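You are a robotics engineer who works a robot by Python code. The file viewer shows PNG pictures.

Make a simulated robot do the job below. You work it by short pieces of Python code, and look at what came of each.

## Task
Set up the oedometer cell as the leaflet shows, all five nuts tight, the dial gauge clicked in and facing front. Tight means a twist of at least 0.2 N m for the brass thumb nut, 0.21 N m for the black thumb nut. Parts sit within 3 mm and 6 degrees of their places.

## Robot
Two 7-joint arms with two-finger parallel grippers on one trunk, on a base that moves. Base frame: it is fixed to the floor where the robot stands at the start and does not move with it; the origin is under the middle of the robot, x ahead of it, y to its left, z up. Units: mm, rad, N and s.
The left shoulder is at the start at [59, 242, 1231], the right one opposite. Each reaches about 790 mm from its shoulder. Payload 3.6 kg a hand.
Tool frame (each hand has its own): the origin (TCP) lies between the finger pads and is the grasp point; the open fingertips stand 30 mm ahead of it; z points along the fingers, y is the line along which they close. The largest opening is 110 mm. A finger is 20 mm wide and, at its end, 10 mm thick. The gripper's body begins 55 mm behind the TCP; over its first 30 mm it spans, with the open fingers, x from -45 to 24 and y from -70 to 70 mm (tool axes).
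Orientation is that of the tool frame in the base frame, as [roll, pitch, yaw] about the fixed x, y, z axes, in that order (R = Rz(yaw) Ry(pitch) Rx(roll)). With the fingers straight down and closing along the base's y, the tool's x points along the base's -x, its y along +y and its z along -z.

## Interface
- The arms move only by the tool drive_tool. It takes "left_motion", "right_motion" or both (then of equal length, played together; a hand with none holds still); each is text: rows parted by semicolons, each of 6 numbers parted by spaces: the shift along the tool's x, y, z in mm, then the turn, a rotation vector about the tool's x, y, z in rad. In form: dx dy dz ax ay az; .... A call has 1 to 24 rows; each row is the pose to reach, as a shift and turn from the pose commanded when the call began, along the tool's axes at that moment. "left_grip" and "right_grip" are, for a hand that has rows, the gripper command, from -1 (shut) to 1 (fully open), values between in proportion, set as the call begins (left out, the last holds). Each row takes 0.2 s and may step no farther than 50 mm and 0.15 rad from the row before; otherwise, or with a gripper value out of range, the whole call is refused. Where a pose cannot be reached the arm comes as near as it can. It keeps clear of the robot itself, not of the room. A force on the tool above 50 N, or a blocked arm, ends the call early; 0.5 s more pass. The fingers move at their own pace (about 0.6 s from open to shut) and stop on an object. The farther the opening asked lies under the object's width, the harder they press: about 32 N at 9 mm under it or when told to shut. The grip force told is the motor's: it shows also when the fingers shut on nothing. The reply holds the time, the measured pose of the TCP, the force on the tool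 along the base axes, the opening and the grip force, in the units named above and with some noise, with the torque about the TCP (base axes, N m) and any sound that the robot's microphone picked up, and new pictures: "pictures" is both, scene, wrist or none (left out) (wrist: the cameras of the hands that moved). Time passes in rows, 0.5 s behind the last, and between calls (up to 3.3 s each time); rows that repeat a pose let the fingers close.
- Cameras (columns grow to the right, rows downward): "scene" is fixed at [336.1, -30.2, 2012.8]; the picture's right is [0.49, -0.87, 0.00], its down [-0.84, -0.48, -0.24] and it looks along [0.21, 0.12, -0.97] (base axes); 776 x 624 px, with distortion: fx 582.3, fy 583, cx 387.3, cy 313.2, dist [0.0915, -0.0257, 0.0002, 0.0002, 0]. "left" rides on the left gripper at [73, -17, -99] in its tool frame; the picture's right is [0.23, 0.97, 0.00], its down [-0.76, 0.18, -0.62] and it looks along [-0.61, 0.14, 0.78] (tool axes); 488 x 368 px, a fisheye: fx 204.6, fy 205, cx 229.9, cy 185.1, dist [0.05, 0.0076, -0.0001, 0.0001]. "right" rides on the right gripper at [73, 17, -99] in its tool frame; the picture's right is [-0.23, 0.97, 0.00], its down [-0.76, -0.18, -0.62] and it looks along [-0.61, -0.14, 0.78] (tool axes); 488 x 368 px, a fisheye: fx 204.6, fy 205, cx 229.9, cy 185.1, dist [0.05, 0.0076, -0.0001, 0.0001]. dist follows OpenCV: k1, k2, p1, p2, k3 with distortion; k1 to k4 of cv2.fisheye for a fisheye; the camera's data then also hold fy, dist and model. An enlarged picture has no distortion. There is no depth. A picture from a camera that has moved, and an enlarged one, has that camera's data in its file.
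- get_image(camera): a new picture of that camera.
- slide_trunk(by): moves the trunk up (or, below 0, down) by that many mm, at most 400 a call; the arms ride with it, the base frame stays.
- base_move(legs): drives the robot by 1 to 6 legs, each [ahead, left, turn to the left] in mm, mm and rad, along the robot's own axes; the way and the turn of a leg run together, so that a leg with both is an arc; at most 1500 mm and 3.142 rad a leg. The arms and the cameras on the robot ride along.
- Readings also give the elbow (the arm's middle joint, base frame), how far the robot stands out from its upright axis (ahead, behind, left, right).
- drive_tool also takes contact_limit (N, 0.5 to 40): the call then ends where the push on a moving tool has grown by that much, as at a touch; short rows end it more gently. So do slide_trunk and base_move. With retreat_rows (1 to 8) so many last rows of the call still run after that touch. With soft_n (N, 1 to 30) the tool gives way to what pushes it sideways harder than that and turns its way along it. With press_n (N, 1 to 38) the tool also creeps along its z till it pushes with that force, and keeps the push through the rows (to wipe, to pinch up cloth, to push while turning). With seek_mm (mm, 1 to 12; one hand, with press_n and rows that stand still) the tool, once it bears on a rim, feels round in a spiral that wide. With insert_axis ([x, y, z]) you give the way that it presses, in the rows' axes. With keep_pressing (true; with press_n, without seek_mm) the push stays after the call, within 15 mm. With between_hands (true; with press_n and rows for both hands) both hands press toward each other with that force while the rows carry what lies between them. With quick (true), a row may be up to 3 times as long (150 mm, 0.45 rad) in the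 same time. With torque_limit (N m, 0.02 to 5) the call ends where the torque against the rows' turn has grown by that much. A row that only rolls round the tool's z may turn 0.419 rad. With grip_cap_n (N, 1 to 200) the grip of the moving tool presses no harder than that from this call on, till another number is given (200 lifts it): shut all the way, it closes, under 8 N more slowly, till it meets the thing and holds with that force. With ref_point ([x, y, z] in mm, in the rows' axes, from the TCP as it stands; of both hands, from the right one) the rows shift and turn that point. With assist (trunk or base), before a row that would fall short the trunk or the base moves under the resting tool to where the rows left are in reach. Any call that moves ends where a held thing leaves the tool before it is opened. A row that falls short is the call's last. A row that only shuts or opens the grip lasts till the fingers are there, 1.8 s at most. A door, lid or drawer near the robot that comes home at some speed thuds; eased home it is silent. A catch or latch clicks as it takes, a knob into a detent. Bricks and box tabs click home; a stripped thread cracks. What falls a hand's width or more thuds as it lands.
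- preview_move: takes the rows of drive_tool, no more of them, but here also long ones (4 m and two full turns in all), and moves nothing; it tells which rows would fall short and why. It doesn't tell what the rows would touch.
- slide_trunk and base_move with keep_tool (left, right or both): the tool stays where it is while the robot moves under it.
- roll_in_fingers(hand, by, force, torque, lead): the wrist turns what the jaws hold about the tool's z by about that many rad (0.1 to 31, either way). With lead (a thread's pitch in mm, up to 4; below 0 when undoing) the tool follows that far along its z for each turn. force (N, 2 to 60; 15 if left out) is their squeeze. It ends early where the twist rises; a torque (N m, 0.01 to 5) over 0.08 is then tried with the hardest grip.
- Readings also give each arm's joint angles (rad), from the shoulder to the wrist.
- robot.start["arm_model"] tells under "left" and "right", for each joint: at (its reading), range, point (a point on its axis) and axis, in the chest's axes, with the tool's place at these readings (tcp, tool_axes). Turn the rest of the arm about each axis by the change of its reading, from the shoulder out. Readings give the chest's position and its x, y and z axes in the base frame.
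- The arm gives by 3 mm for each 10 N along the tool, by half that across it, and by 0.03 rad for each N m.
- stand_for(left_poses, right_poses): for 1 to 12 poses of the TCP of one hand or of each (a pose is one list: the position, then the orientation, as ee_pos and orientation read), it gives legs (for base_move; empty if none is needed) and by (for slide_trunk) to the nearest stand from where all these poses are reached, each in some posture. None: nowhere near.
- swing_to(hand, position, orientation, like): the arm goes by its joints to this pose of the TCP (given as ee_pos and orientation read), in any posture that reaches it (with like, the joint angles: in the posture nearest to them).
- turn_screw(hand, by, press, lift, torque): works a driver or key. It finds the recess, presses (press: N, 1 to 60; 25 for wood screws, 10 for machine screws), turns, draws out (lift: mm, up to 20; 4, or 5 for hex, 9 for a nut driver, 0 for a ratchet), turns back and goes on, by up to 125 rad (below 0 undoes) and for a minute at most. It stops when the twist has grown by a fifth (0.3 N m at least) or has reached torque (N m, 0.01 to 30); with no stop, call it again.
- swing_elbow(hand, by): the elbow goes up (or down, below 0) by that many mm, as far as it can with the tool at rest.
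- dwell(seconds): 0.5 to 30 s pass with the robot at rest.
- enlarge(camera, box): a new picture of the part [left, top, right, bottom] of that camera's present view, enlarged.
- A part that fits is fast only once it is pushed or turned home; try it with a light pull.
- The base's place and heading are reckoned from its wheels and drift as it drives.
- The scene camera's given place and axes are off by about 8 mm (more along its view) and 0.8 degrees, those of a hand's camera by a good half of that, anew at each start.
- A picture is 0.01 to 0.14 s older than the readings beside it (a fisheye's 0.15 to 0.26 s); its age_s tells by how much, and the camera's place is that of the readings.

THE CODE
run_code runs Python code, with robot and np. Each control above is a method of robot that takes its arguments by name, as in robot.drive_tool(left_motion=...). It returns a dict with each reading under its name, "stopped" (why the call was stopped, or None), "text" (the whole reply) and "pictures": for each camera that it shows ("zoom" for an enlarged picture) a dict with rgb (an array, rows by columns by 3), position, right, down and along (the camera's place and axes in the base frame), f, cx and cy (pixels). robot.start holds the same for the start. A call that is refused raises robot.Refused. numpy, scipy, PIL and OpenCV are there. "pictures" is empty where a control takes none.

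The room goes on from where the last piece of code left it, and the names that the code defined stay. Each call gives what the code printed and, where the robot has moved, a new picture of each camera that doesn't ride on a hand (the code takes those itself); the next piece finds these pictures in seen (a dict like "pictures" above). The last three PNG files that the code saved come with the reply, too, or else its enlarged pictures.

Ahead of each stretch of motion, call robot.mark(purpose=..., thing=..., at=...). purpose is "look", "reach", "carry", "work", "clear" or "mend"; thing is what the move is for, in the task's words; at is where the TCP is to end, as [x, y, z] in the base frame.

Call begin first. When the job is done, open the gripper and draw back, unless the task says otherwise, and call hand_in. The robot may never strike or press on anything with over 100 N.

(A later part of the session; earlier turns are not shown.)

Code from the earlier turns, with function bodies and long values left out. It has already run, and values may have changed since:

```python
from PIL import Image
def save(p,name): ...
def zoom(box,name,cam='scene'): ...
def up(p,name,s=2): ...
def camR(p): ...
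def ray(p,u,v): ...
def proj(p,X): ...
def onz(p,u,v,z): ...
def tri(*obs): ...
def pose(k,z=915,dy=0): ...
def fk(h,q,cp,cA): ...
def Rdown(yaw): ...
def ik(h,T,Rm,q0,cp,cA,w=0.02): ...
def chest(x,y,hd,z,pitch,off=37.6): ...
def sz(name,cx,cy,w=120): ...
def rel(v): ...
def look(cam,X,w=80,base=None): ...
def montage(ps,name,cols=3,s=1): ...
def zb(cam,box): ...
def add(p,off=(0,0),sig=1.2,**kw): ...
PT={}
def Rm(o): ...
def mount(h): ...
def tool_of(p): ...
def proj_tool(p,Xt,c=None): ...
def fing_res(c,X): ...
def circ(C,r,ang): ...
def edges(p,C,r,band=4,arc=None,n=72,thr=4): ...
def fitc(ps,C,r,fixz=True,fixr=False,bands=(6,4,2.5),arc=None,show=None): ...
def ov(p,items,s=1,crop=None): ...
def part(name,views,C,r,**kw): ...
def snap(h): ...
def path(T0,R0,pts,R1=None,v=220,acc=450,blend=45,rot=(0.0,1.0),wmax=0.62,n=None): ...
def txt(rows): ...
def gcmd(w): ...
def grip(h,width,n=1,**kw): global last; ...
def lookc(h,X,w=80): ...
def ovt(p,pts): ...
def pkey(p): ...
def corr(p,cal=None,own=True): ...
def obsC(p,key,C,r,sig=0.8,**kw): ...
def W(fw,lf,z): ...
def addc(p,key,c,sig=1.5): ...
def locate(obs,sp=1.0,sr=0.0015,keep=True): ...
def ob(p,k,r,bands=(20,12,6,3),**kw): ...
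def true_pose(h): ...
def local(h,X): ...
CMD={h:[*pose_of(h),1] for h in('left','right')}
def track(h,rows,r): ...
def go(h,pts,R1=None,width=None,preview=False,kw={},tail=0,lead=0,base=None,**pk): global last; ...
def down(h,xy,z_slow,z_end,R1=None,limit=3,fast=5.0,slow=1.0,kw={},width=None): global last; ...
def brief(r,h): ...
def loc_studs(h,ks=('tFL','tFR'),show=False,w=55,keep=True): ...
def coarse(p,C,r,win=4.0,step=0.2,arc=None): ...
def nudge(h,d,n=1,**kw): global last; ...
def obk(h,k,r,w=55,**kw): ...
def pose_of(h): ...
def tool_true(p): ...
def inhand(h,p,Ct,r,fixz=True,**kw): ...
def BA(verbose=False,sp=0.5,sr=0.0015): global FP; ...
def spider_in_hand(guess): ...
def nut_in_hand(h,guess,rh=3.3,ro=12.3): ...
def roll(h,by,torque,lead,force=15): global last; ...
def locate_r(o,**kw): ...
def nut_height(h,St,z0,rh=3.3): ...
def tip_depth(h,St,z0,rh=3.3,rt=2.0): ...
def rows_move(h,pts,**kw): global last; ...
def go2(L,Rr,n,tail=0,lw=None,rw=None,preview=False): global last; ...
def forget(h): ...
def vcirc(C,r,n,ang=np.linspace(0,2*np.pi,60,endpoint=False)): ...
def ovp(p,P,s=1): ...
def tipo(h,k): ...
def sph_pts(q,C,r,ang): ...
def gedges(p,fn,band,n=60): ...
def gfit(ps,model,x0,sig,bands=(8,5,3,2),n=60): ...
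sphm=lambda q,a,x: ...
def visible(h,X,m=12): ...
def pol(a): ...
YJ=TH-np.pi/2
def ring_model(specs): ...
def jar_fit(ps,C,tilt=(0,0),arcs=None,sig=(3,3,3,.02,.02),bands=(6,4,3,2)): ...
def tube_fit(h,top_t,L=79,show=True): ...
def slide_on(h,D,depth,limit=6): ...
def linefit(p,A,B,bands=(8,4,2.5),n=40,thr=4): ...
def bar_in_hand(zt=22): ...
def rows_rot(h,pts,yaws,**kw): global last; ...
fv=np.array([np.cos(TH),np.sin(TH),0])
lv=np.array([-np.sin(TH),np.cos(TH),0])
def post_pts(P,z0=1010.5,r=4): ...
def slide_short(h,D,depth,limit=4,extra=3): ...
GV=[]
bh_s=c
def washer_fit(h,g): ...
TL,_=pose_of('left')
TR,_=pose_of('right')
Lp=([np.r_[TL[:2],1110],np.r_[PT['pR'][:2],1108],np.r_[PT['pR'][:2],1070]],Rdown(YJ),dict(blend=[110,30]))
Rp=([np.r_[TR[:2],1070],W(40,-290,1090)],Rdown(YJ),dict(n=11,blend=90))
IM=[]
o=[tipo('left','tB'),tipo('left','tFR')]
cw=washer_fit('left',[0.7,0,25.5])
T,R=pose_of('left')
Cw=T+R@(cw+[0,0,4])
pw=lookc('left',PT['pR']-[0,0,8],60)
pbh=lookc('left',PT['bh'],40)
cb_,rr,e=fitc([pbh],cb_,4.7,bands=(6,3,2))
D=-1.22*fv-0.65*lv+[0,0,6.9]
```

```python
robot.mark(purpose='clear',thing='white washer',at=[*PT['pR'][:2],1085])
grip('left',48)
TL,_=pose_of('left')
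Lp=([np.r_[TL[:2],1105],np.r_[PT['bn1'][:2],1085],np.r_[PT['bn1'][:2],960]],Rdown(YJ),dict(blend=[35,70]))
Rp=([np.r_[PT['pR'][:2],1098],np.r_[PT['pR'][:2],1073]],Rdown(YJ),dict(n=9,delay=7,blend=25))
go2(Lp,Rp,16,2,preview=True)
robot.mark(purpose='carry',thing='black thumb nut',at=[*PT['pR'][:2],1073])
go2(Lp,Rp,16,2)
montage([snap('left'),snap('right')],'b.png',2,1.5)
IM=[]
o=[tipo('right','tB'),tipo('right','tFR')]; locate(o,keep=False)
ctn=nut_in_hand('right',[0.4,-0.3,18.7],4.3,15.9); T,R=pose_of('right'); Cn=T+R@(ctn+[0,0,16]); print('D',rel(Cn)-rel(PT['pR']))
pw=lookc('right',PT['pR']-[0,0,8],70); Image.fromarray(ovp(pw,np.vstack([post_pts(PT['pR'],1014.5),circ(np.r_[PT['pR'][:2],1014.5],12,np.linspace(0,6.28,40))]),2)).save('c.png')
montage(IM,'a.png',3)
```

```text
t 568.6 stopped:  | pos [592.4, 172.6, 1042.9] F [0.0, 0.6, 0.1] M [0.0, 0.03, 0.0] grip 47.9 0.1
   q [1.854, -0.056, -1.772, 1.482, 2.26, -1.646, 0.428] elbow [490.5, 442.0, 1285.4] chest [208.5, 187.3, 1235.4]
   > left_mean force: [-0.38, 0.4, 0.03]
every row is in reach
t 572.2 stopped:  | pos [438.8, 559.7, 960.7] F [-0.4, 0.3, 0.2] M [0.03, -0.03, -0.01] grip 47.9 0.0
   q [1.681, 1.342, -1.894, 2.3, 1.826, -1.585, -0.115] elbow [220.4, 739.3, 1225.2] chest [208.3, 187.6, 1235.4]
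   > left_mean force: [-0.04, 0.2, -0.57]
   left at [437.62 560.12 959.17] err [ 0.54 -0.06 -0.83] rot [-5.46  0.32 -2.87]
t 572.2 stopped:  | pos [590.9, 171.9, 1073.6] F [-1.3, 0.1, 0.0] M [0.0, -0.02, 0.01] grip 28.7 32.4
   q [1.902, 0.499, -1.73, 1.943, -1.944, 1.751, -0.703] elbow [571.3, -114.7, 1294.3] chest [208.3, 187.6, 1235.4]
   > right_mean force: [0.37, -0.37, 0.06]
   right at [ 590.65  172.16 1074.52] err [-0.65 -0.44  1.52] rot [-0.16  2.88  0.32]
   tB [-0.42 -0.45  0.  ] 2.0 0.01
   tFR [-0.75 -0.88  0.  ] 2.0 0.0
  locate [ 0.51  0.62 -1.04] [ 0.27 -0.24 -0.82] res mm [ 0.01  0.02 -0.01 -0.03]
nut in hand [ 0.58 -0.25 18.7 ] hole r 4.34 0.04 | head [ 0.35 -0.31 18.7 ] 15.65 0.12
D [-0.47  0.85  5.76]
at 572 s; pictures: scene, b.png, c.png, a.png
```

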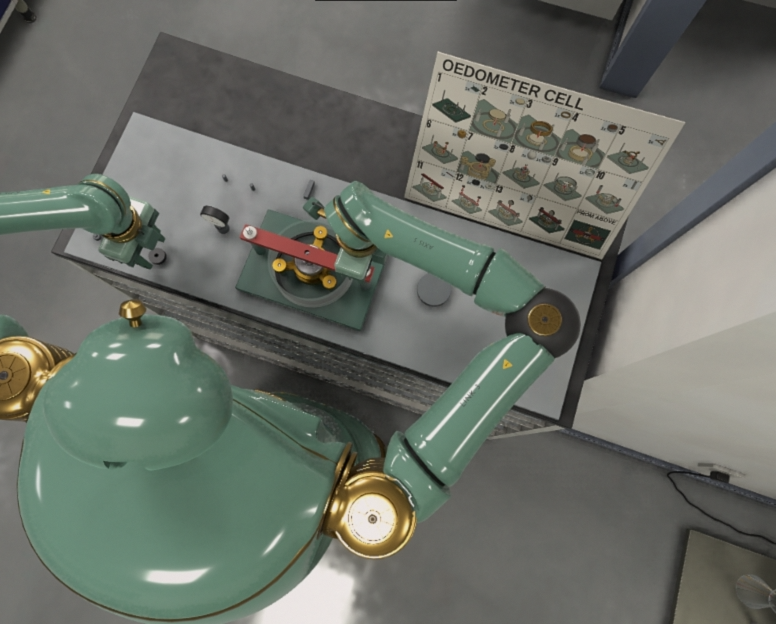

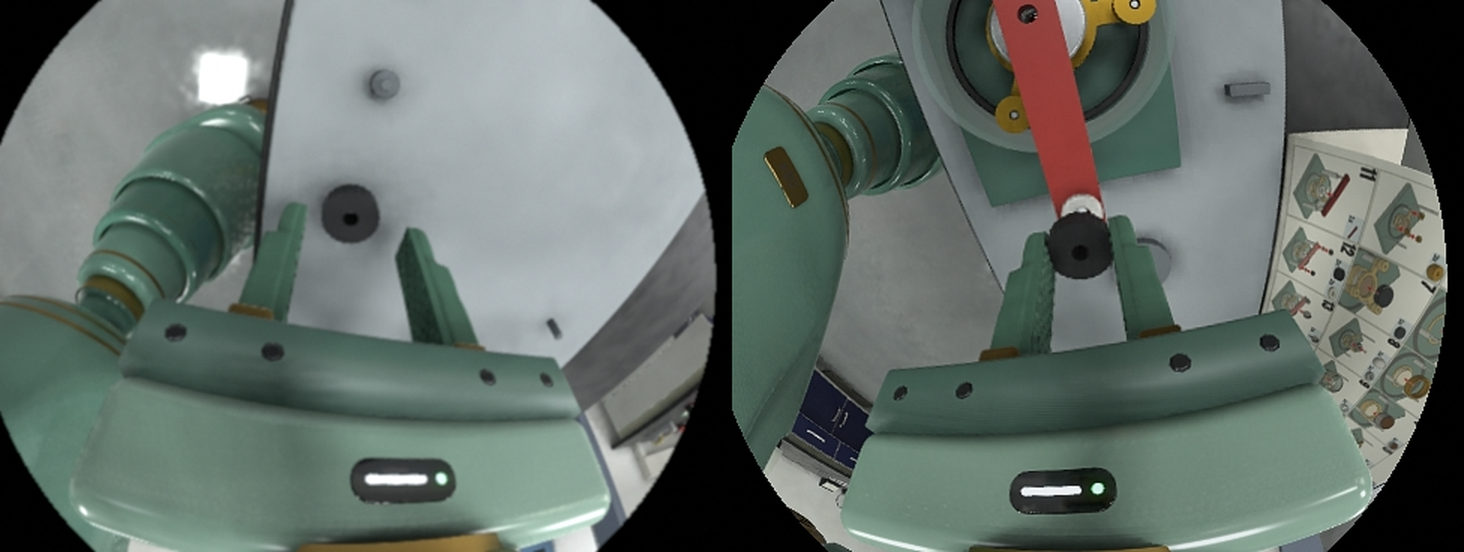

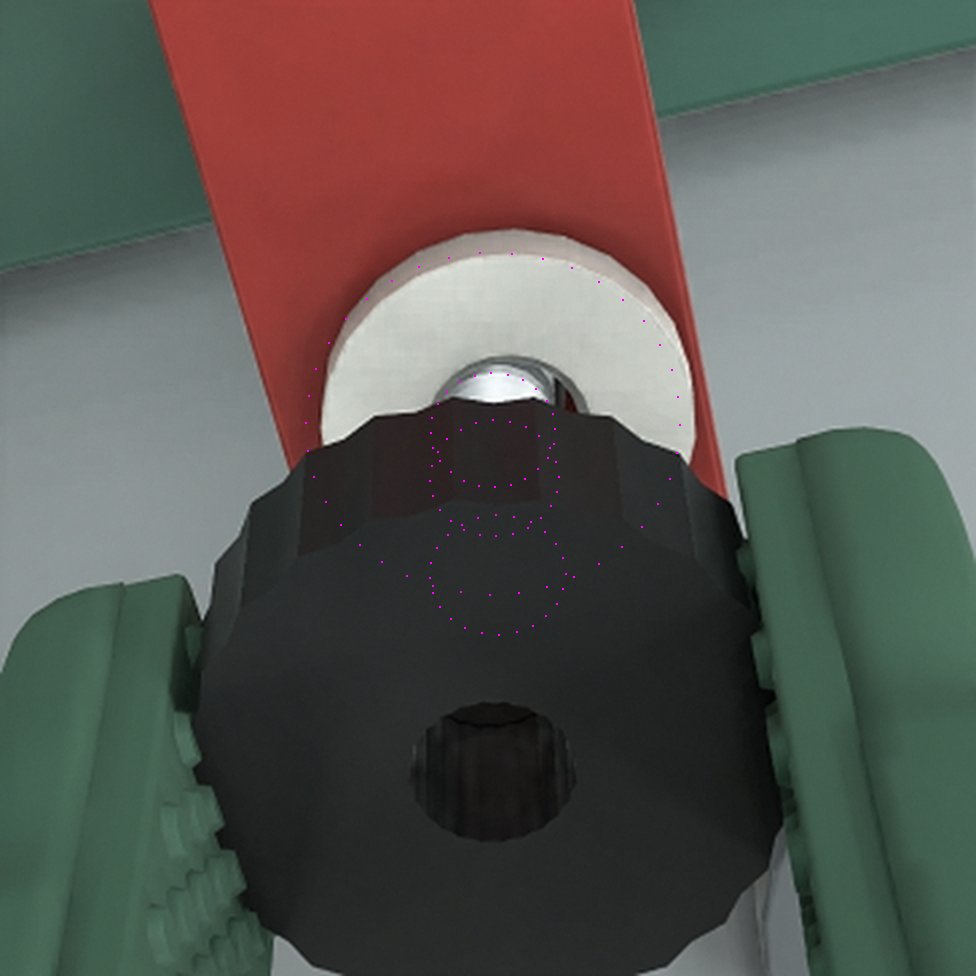

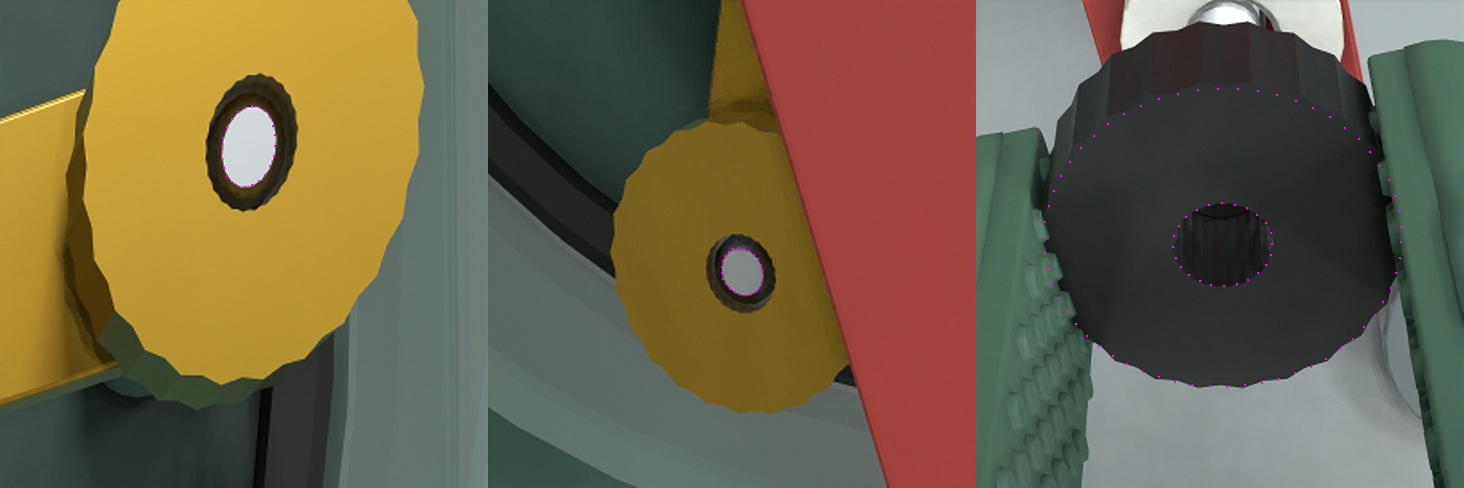

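```python
def nut_down(h,D,depth=17,limit=5):
    dx=[-D[0],-D[1]]; z0=-D[2]
    pts=[[dx[0]*w,dx[1]*w,(z0+2.0)*w] for w in(0.5,1.0)]+[[*dx,z] for z in np.arange(z0+2-1.3,z0-depth,-1.3)]
    return rows_move(h,pts,contact_limit=limit)
robot.mark(purpose='carry',thing='black thumb nut',at=[*PT['pR'][:2],1055])
nut_down('right',-0.47*fv+0.6*lv+[0,0,5.4])
IM=[]
o=[tipo('right','tB'),tipo('right','tFR')]; locate(o,keep=False)
ctn=nut_in_hand('right',[0.2,-0.3,19.3],4.3,15.9); T,R=pose_of('right'); Cn=T+R@(ctn+[0,0,16]); print('D',rel(Cn)-rel(PT['pR']))
montage(IM+[lookc('right',PT['pR'],80)],'a.png',2)
```

```text
t 574.6 stopped: stopped in row 9 (right hand): the force on the tool changed by as much as was asked; the commanded pose now l | pos [591.6, 171.6, 1064.7] F [0.1, -1.6, 1.8] M [-0.02, -0.02, 0.05] grip 28.7 32.7
   q [1.887, 0.499, -1.738, 1.941, -1.957, 1.737, -0.695] elbow [570.8, -114.3, 1289.7] chest [208.2, 187.4, 1235.4]
   at [ 592.98  171.38 1065.18]
   tB [ 1.25 -0.5   0.  ] 2.0 0.01
   tFR [ 1.33 -0.78  0.  ] 2.0 0.01
  locate [-1.18  0.6  -0.26] [ 0.21  0.57 -1.85] res mm [ 0.03  0.03 -0.05 -0.04]
nut in hand [ 0.2  -0.37 19.3 ] hole r 4.36 0.04 | head [-0.16 -0.41 19.3 ] 15.64 0.1
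D [-0.29 -0.46 -3.39]
at 575 s; pictures: scene, a.png
```

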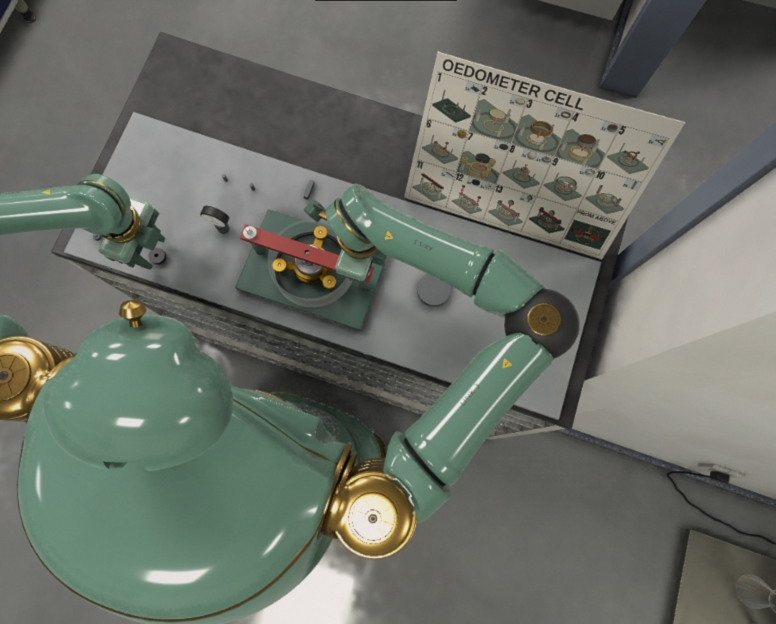

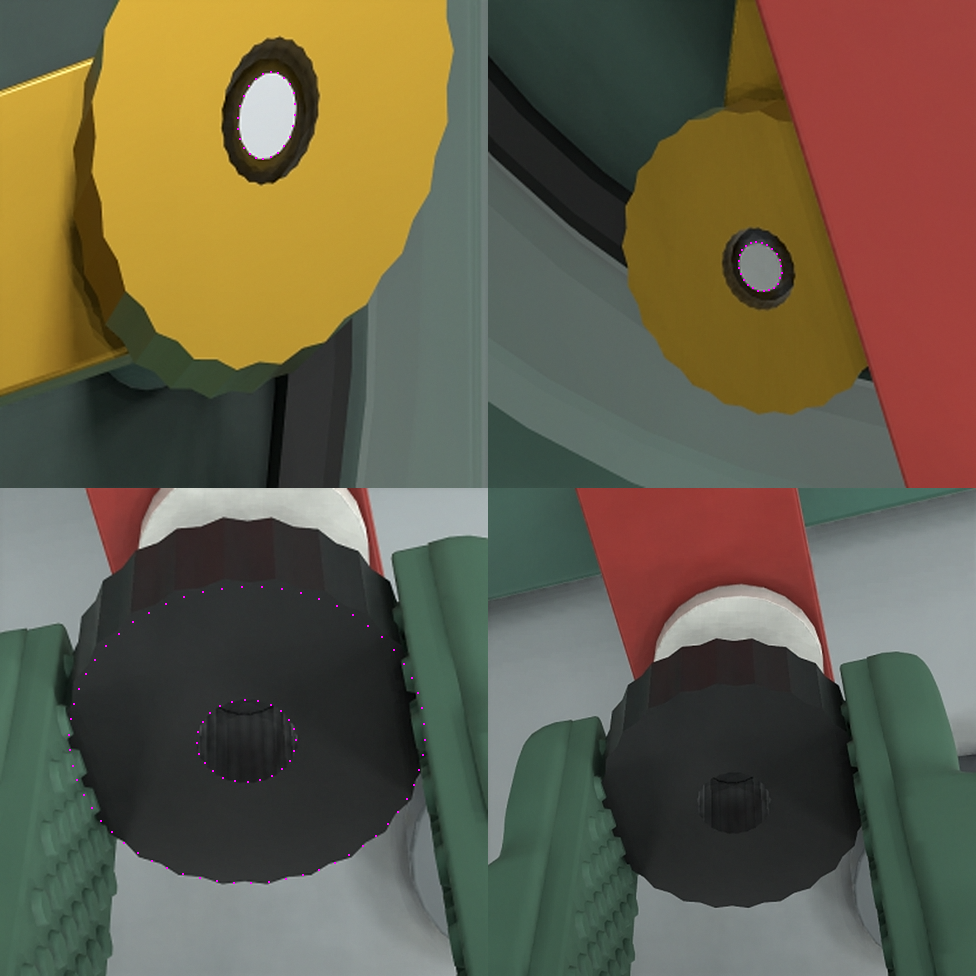

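```python
r=robot.dwell(seconds=0.8); print([ln for ln in r['text'].split('\n') if 'force' in ln or 'torque' in ln])
g=lookc('right',PT['pR']+[0,0,13],24); im=np.clip(g['rgb'].astype(float)*3.5,0,255).astype(np.uint8); Image.fromarray(im).resize((800,800)).save('a.png')
```

```text
['left_force: [0.3, 0.2, -0.4]', 'left_mean force: [-0.07, 0.05, 0.03]', 'left_wrist_torque: [0.01, 0.0, 0.01]', 'left_finger_force: 0.0', 'right_force: [-0.1, -1.3, 0.3]', 'right_mean force: [-0.23, -0.83, 1.13]', 'right_wrist_torque: [-0.02, -0.02, 0.0]', 'right_finger_force: 31.9']
at 575 s; pictures: scene, a.png
```

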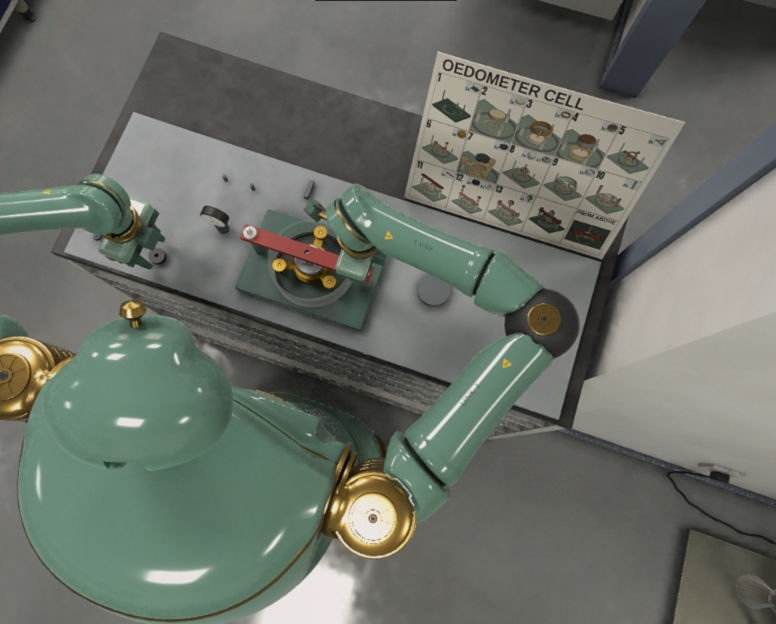

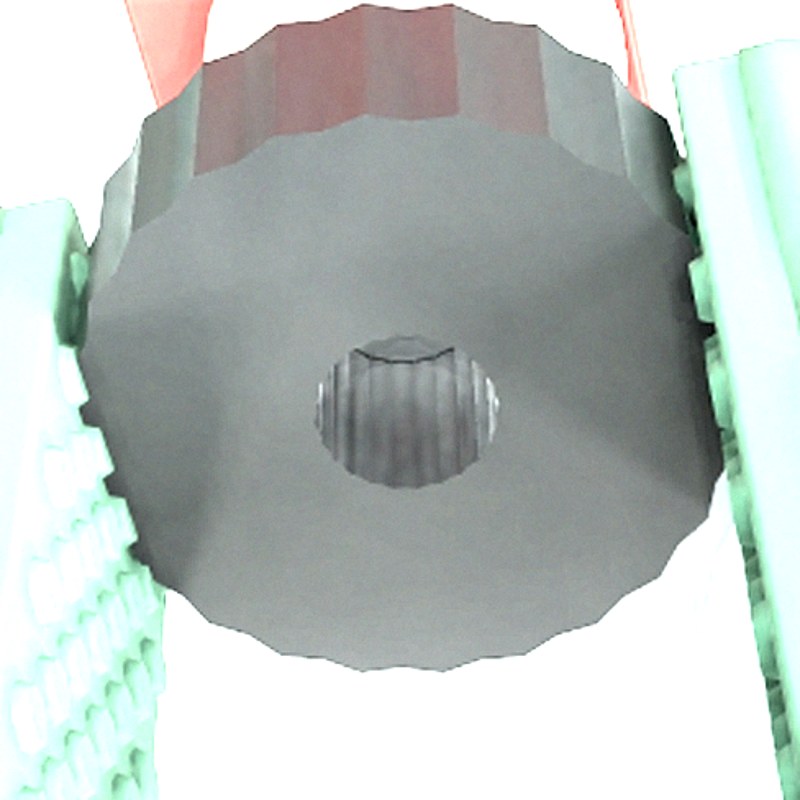

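```python
rows_move('right',[[-0.08,-0.3,-1.2*i] for i in range(1,14)],contact_limit=7)
IM=[]
o=[tipo('right','tB'),tipo('right','tFR')]; locate(o,keep=False)
ctn=nut_in_hand('right',[0.2,-0.3,19.3],4.3,15.9); T,R=pose_of('right'); Cn=T+R@(ctn+[0,0,16]); print('D',rel(Cn)-rel(PT['pR']))
g=lookc('right',T+R@ctn,40); im=np.clip(g['rgb'].astype(float)*2.5,0,255).astype(np.uint8); Image.fromarray(im).resize((800,800)).save('a.png')
```

```text
t 578.5 stopped: stopped in row 13 (right hand): the force on the tool changed by as much as was asked; the commanded pose now  | pos [591.2, 170.2, 1053.5] F [-1.3, -0.6, 1.2] M [-0.06, 0.01, -0.02] grip 28.7 32.2
   q [1.864, 0.501, -1.752, 1.946, -1.976, 1.717, -0.682] elbow [571.8, -115.2, 1279.6] chest [208.0, 187.5, 1235.4]
   at [ 592.35  170.53 1053.71]
   tB [ 0.59 -0.53  0.  ] 2.0 0.01
   tFR [ 0.5  -0.83  0.  ] 2.0 0.0
  locate [-0.51  0.65 -0.48] [ 0.23  0.24 -1.19] res mm [ 0.02  0.02 -0.03 -0.03]
nut in hand [ 0.18 -0.37 19.3 ] hole r 4.38 0.04 | head [-0.05 -0.41 19.3 ] 15.72 0.09
D [ -0.28  -1.3  -15.08]
at 579 s; pictures: scene, a.png
```

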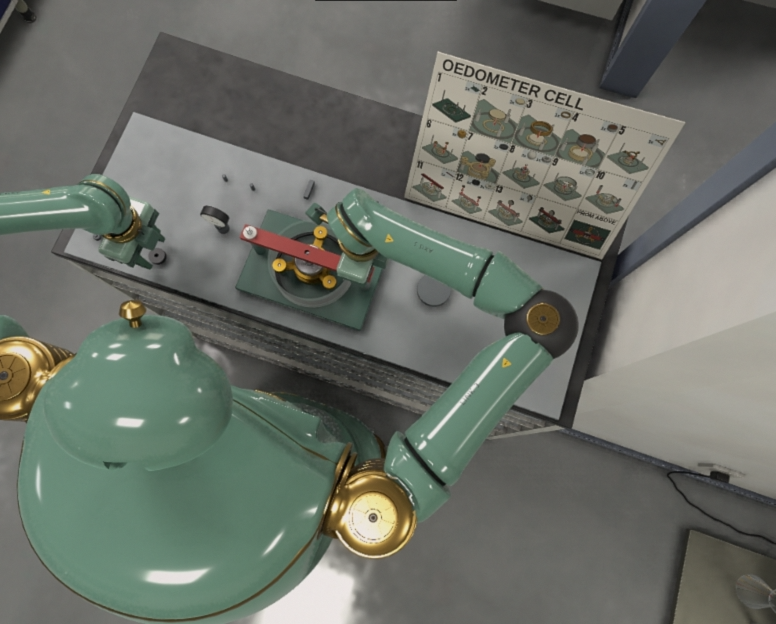

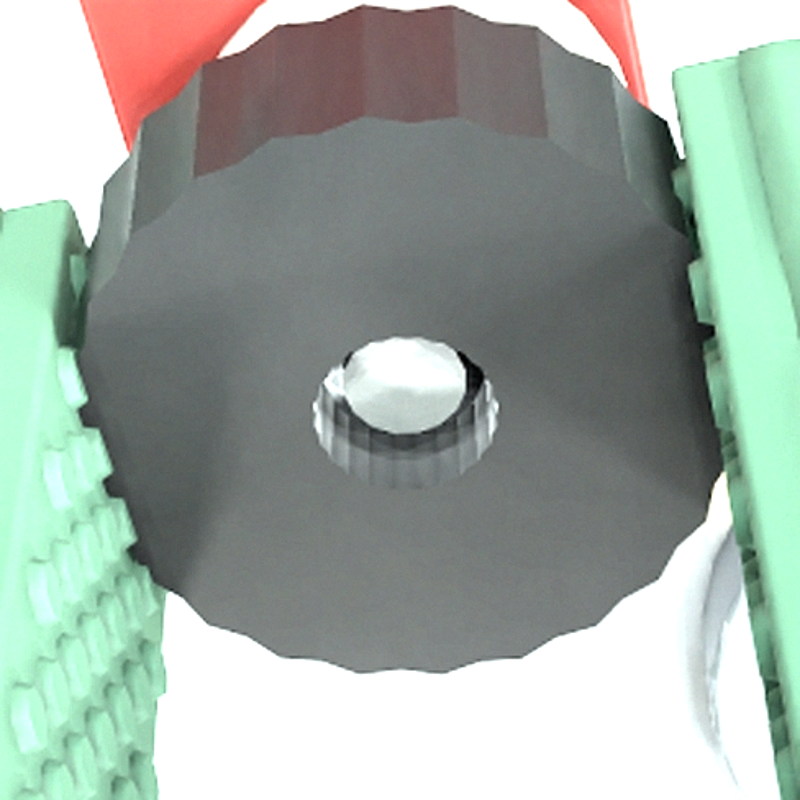

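```python
robot.mark(purpose='work',thing='black thumb nut',at=[*PT['pR'][:2],1048])
r=roll('right',31,0.30,1.25,force=22)
T,R=pose_of('right'); g=lookc('right',PT['pR'],70); im=np.clip(g['rgb'].astype(float)*1.8,0,255).astype(np.uint8); Image.fromarray(im).resize((800,800)).save('a.png')
```

```text
t 646.8 stopped:  | pos [591.3, 170.2, 1048.5] F [0.4, 0.3, 0.6] M [-0.01, 0.0, 0.04] grip 45.3 0.0
   q [1.55, 0.501, -1.401, 1.943, -2.358, 2.115, 2.974] elbow [577.4, -113.6, 1202.0] chest [208.4, 187.6, 1235.4]
   > right_mean force: [0.17, 0.14, -0.22]
   > fingers rolled: 22.689
   > strokes: 8
   at [ 591.7   171.45 1049.45] yaw-TH [0.   0.01 0.86]
at 647 s; pictures: scene, a.png
```

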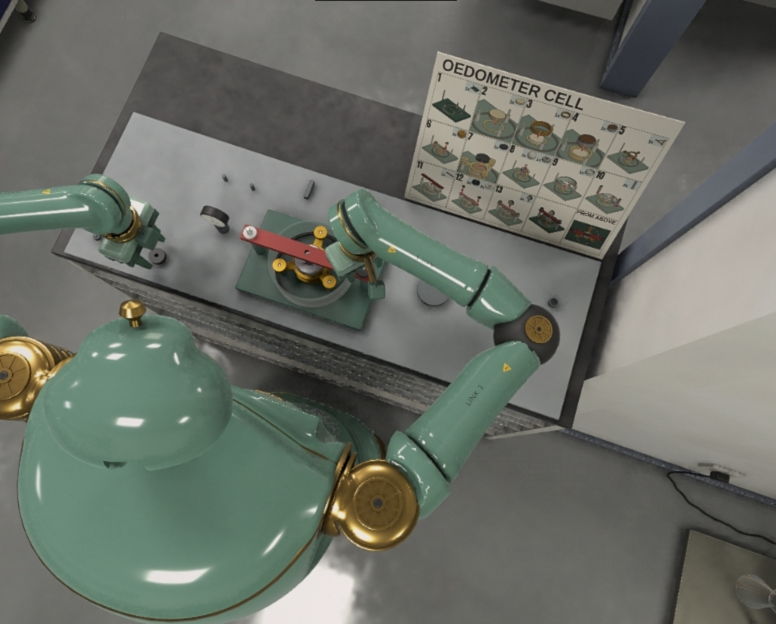

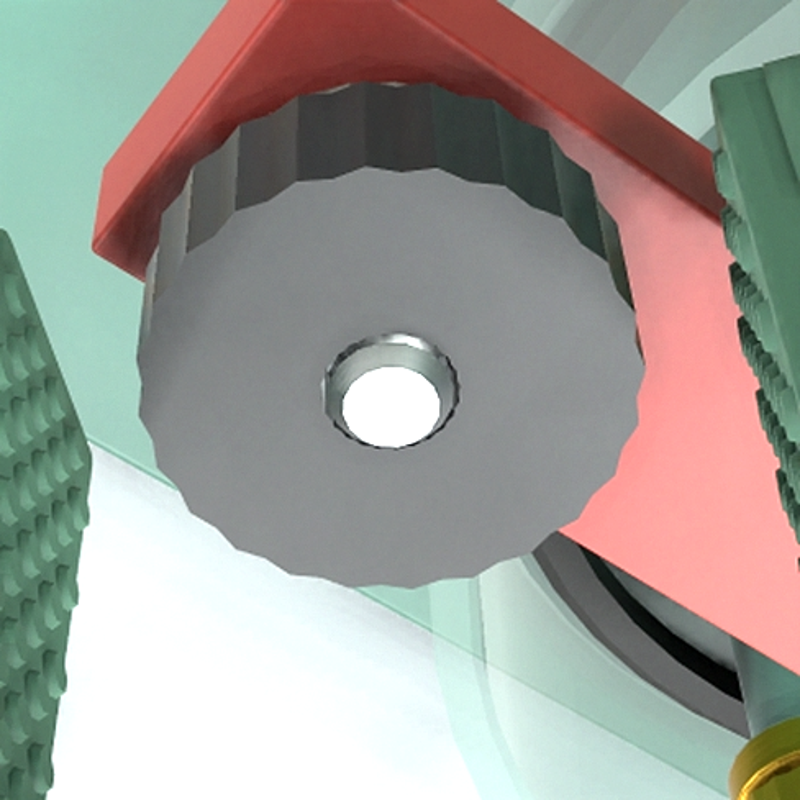

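```python
r=roll('right',15,0.30,1.25,force=22)
T,R=pose_of('right'); g=lookc('right',PT['pR'],70); im=np.clip(g['rgb'].astype(float)*1.8,0,255).astype(np.uint8); Image.fromarray(im).resize((800,800)).save('a.png')
```

```text
t 669.8 stopped: the twist at the wrist rose to the torque asked for | pos [591.8, 170.4, 1048.7] F [-0.4, -0.2, -0.4] M [0.01, 0.01, 0.03] grip 45.3 0.1
   q [1.716, 0.508, -1.593, 1.941, -2.145, 1.892, 1.693] elbow [577.6, -116.3, 1241.7] chest [208.4, 187.6, 1235.4]
   > right_mean force: [0.15, -0.08, 0.34]
   > fingers rolled: 2.601
   > strokes: 3
   > stopped: the twist at the wrist rose to the torque asked for
   at [ 591.75  173.29 1049.86] yaw-TH [0.   0.01 2.26]
at 670 s; pictures: scene, a.png
```

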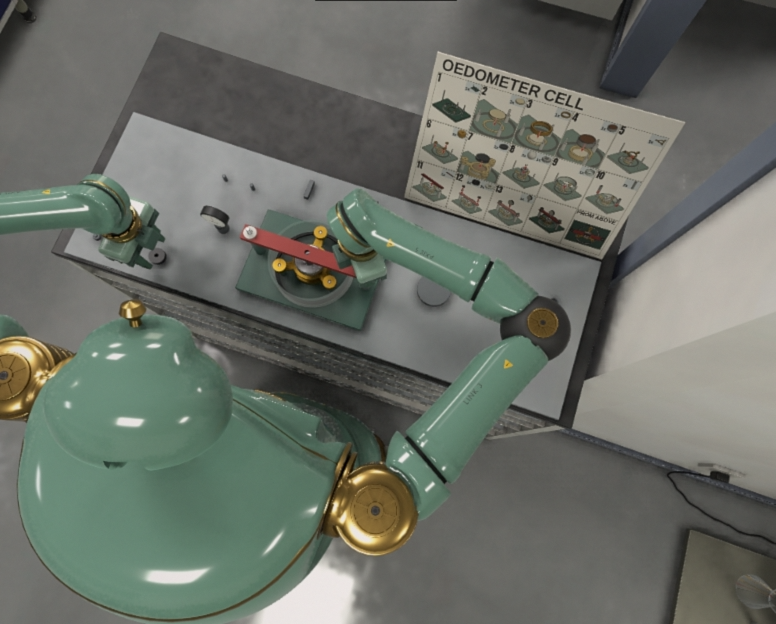

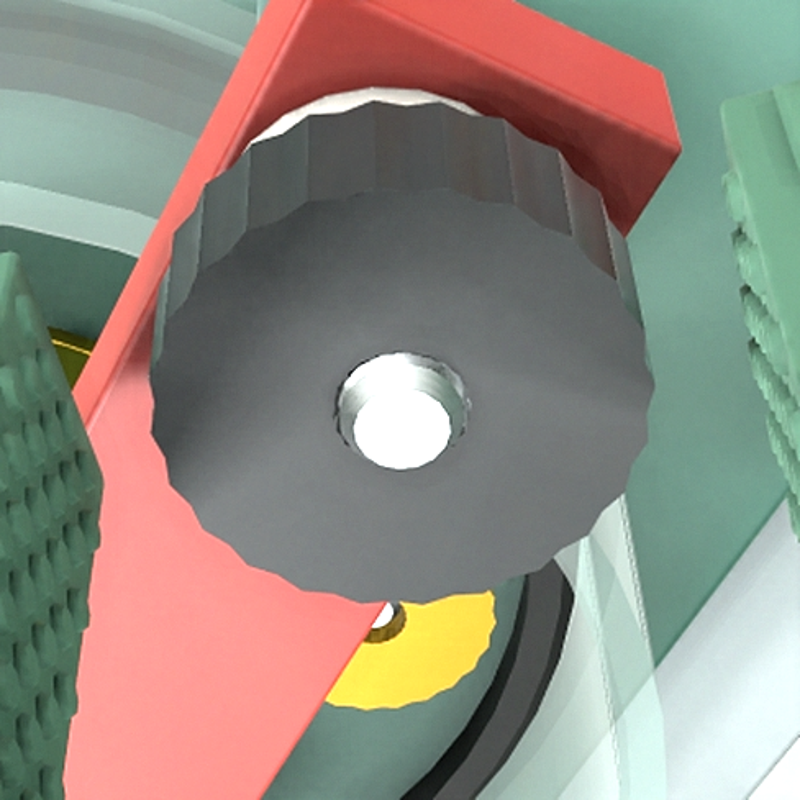

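```python
IM=[]
ol=[obk('left','bn1',4.3,w=40)]; locate(ol,keep=False)
pn=lookc('left',PT['bn1'],70); c,rr,e=fitc([pn],PT['bn1'],15.9,bands=(8,5,3),arc=('far',1.6)); print(c-PT['bn1'],rr,e)
T,R=pose_of('left'); CMD['left']=[T,R,3]; print(T)
TR,RR=pose_of('right')
Lp=([np.r_[PT['bn1'][:2],950],np.r_[PT['bn1'][:2],933]],Rdown(YJ),dict(n=6,blend=4,rot=(0,.5)))
Rp=([np.r_[TR[:2],1105],W(20,-310,1115)],CMD['right'][1],dict(blend=35))
go2(Lp,Rp,9,0,preview=True)
robot.mark(purpose='reach',thing='black thumb nut',at=[*PT['bn1'][:2],933])
go2(Lp,Rp,9,0)
ctn=nut_in_hand('left',[0,0,18.4],4.3,15.9)
montage(IM,'a.png',3)
```

```text
bn1 [-0.33 -0.79  0.  ] 4.28 0.02
  locate [ 0.36  0.64 -0.22] [ 0.24 -0.1   0.11] res mm [ 0.01 -0.  ]
[-0.1   0.07  0.  ] 15.634097869973607 0.11
[438.12 560.77 958.95]
every row is in reach
t 672.1 stopped:  | pos [437.2, 559.1, 934.8] F [0.0, 0.4, 0.5] M [0.04, 0.03, -0.01] grip 47.9 0.1
   q [1.613, 1.319, -1.913, 2.272, 1.73, -1.511, -0.129] elbow [228.8, 738.8, 1216.1] chest [208.3, 187.5, 1235.4]
   left at [435.81 558.44 934.24] err [-1.28 -1.74  1.24] rot [-2.96 -1.1  -3.66]
t 672.1 stopped:  | pos [650.0, -21.6, 1115.6] F [0.7, 0.0, -0.2] M [-0.04, -0.01, -0.01] grip 45.3 0.1
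   q [1.939, 1.042, -1.66, 1.95, -2.072, 2.028, 1.1] elbow [494.9, -264.1, 1276.5] chest [208.3, 187.5, 1235.4]
   right at [ 649.93  -22.41 1115.98] err [-0.11 -2.69  0.98] rot [ 1.44 -1.36  1.04]
nut in hand [ 0.77 -0.52 18.4 ] hole r 4.25 0.02 | head [ 0.8  -0.51 18.4 ] 15.52 0.12
at 672 s; pictures: scene, a.png
```

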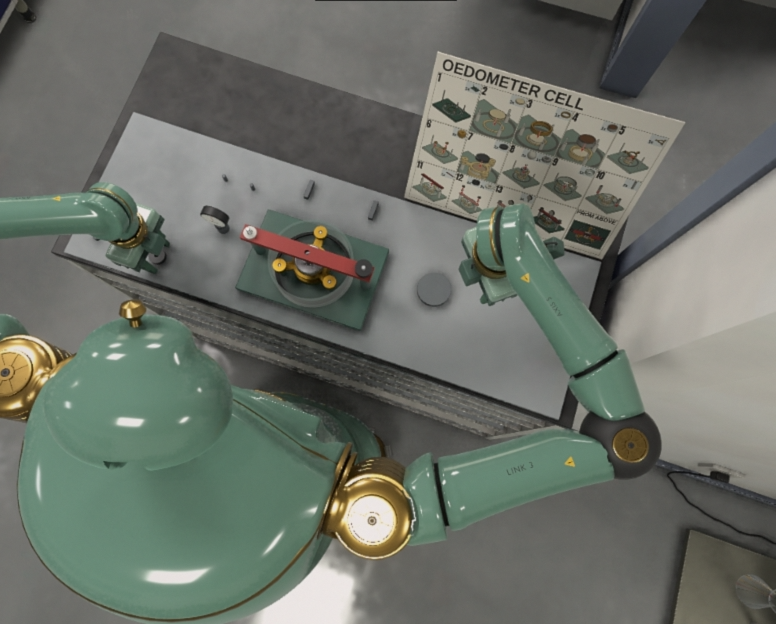

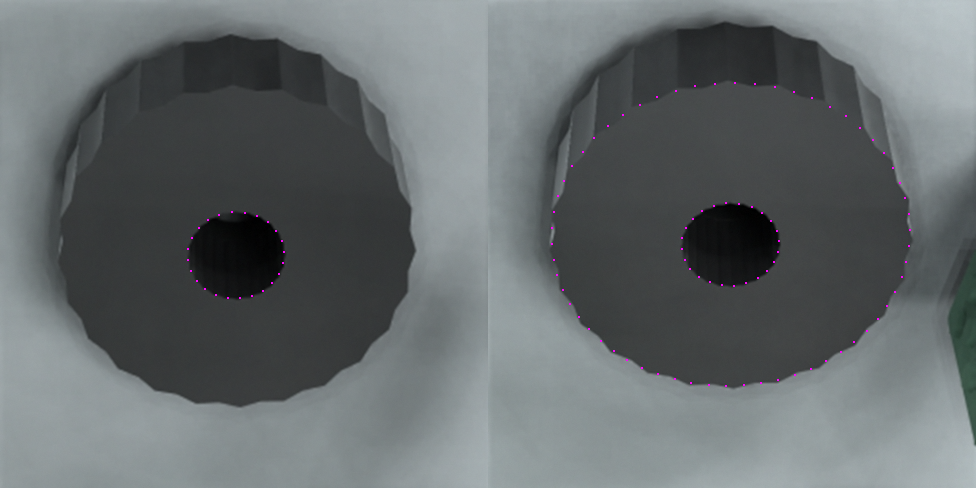

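```python
grip('left',0)
IM=[]; ctn=nut_in_hand('left',[0,0,19.8],4.3,15.7)
TL,_=pose_of('left')
robot.mark(purpose='carry',thing='black thumb nut',at=[*PT['pL'][:2],1074])
go('left',[np.r_[TL[:2],1108],np.r_[PT['pL'][:2],1104],np.r_[PT['pL'][:2],1074]],Rdown(YJ),blend=[95,26],tail=2)
ctn=nut_in_hand('left',[0,0,19.8],4.3,15.7)
pa=lookc('left',PT['cFL'],30); pb=lookc('left',PT['cBL'],30); pw=lookc('left',PT['thL'],70)
montage([IM[1],ovp(pa,[PT['cFL']]),ovp(pb,[PT['cBL']])],'a.png',3)
Image.fromarray(ovp(pw,np.vstack([post_pts(PT['pL'],1014.5),circ(np.r_[PT['pL'][:2],1014.5],12,np.linspace(0,6.28,40))]),2)).save('b.png')
T,R=pose_of('left'); c=T+R@ctn
p=lookc('scene',PT['pL'],40); Image.fromarray(ovp(p,np.vstack([post_pts(PT['pL'],1014.5),circ(c,15.7,np.linspace(0,6.28,40)),circ(c,4.3,np.linspace(0,6.28,20))]))).save('c.png')
```

```text
t 672.6 stopped:  | pos [438.6, 558.4, 933.8] F [-0.5, 0.1, 0.3] M [0.0, 0.02, 0.01] grip 30.9 31.8
   q [1.611, 1.314, -1.915, 2.271, 1.73, -1.517, -0.12] elbow [229.1, 739.6, 1217.6] chest [208.3, 187.4, 1235.4]
   > left_mean force: [-0.07, -0.37, 0.08]
nut in hand [ 0.  -0.  19.8] hole r 4.31 0.03 | head [ 0.03  0.04 19.8 ] 15.78 0.12
t 675.3 stopped:  | pos [549.1, 387.7, 1073.9] F [0.2, 0.4, -0.3] M [0.0, 0.0, -0.01] grip 30.9 31.9
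   q [1.904, 0.646, -1.735, 2.014, 2.274, -1.772, 0.33] elbow [406.6, 638.8, 1291.6] chest [208.3, 187.7, 1236.1]
   > left_mean force: [0.23, 0.01, -0.12]
   13 rows; at [ 547.18  387.55 1074.39] err [-1.12 -0.81  0.39] rot err mrad [ 0.06  3.48 -3.37] meas-cmd [-0.9  -0.65  0.31]
nut in hand [ 0.    0.07 19.8 ] hole r 4.32 0.02 | head [-0.02  0.06 19.8 ] 15.76 0.12
at 675 s; pictures: scene, a.png, b.png, c.png
```

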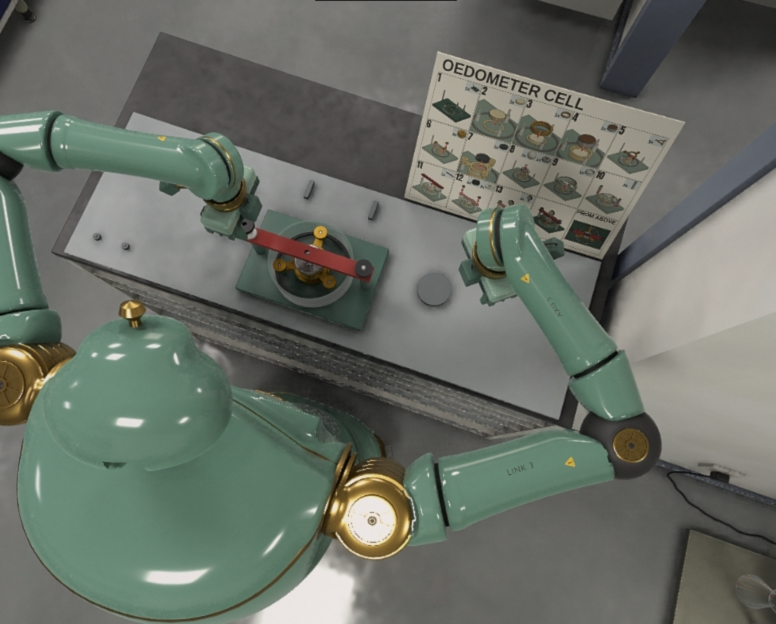

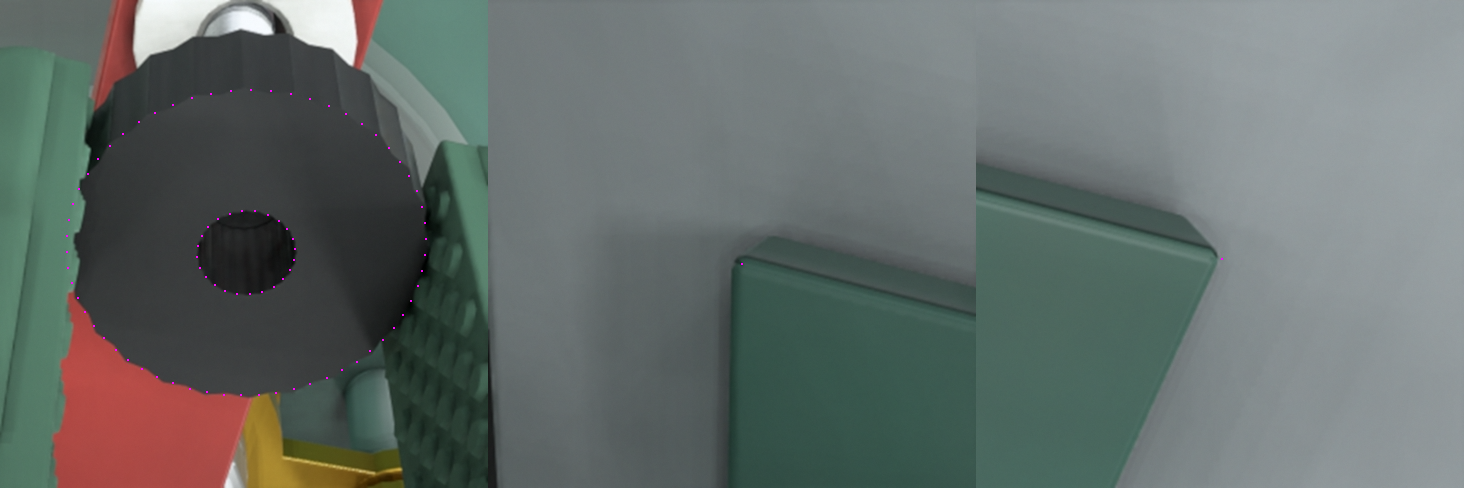

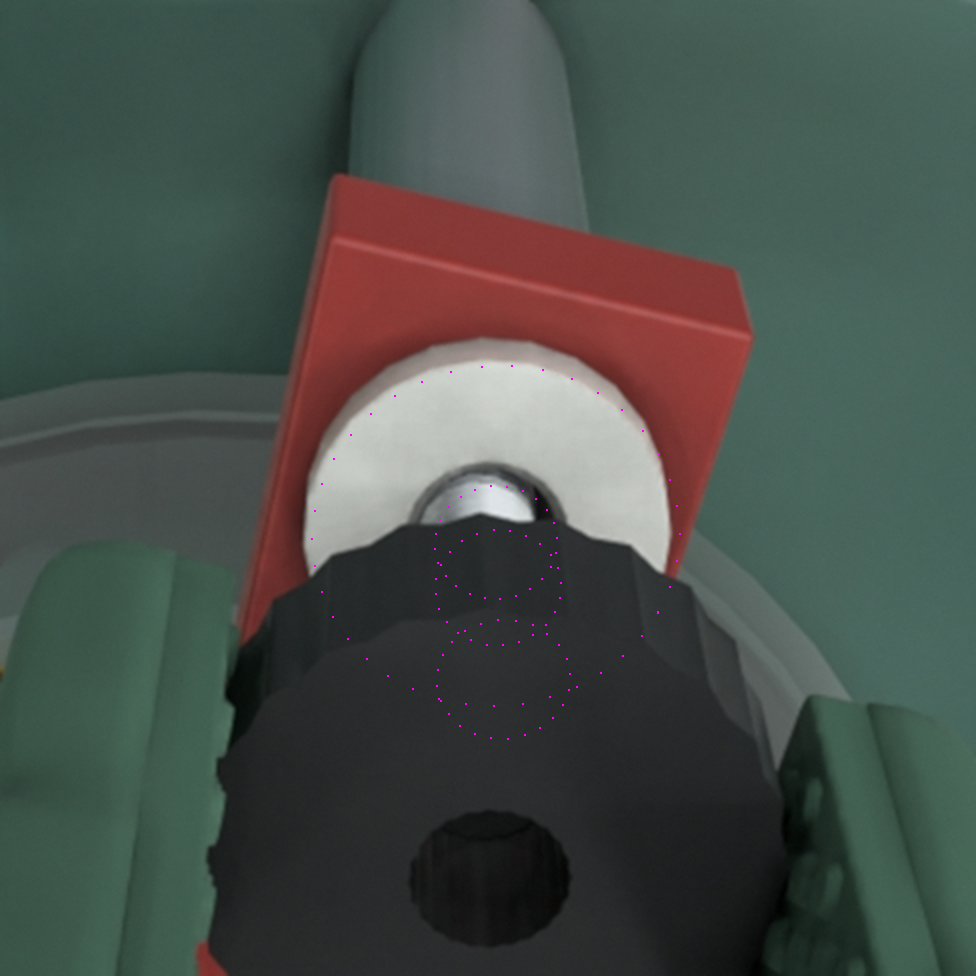

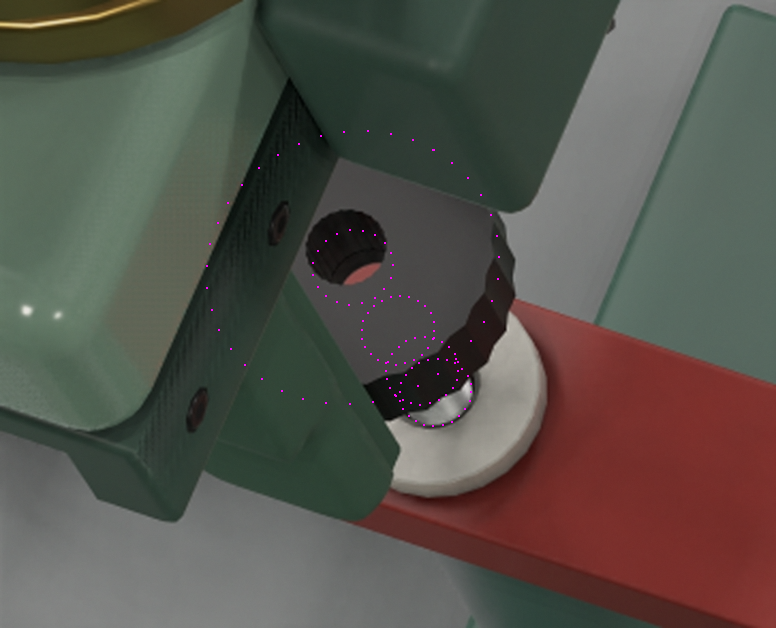

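```python
PT['wl']=np.r_[PT['pL'][:2],1014.5]; uv0=proj(corr(pw),PT['wl'])[0]
o=[(pw,'wl',uv0+[-8,-3]),(pa,'cFL',np.array([736-488,260.])),(pb,'cBL',np.array([1216-976,256.]))]
locate(o,keep=False,sr=0.003)
T,R=pose_of('left'); c=T+R@ctn; print('wrist: nut top',rel(c)-rel(PT['pL']))
cs_=coarse(p,c,4.3,win=3); cs_,rr,e=fitc([p],cs_,4.3,bands=(5,3,2)); print('scene',rel(cs_)-rel(PT['pL']),rr,e)
X,e=tri((corr(p),*proj(corr(p),cs_)[0]),(corr(pw),*proj(corr(pw),c)[0])); print('tri',rel(X)-rel(PT['pL']),e)
montage([ov(p,[(cs_,rr)]),ovp(pw,post_pts(PT['pL'],1014.5))],'a.png',2)
```

```text
locate [1.24 0.39 0.24] [-1.4   1.22 -0.24] res mm [ 0.05 -0.   -0.02 -0.   -0.01  0.01]
wrist: nut top [-0.15 -0.56 21.9 ]
scene [ 0.58  0.96 21.9 ] 4.3156148362650075 0.03
tri [-0.18  0.36 23.51] [0.26, 0.26]
at 675 s; pictures: a.png
```

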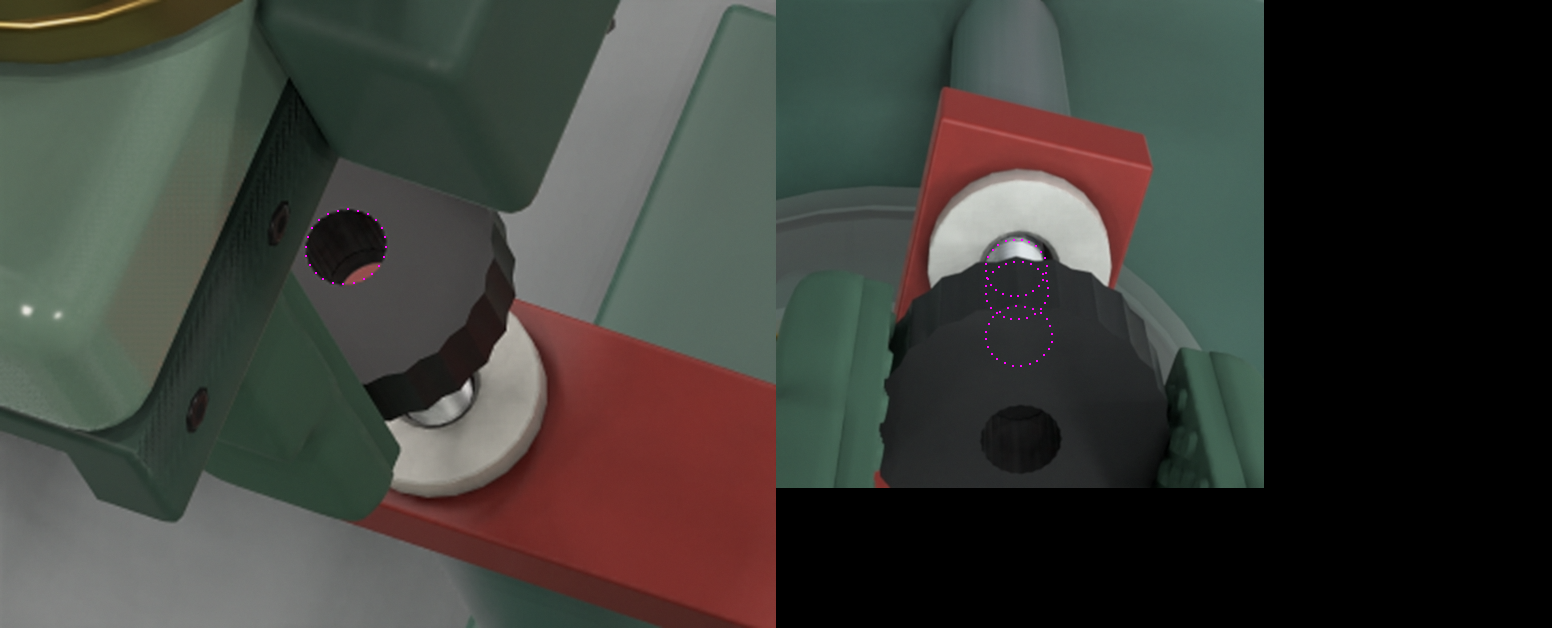

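```python
robot.mark(purpose='carry',thing='black thumb nut',at=[*PT['pL'][:2],1054])
nut_down('left',-0.15*fv+0.1*lv+[0,0,6.5],depth=19.5,limit=7)
T,R=pose_of('left'); g=lookc('left',T+R@ctn,40); im=np.clip(g['rgb'].astype(float)*1.8,0,255).astype(np.uint8); Image.fromarray(im).resize((800,800)).save('a.png')
```

```text
t 679.3 stopped: stopped in row 17 (left hand): the force on the tool changed by as much as was asked; the commanded pose now l | pos [548.7, 386.1, 1055.3] F [-2.3, -0.2, 1.3] M [-0.01, 0.04, 0.02] grip 30.9 32.2
   q [1.859, 0.642, -1.747, 2.018, 2.213, -1.745, 0.326] elbow [409.2, 638.8, 1277.0] chest [207.9, 187.7, 1236.1]
   at [ 546.21  386.73 1054.51]
at 679 s; pictures: scene, a.png
```

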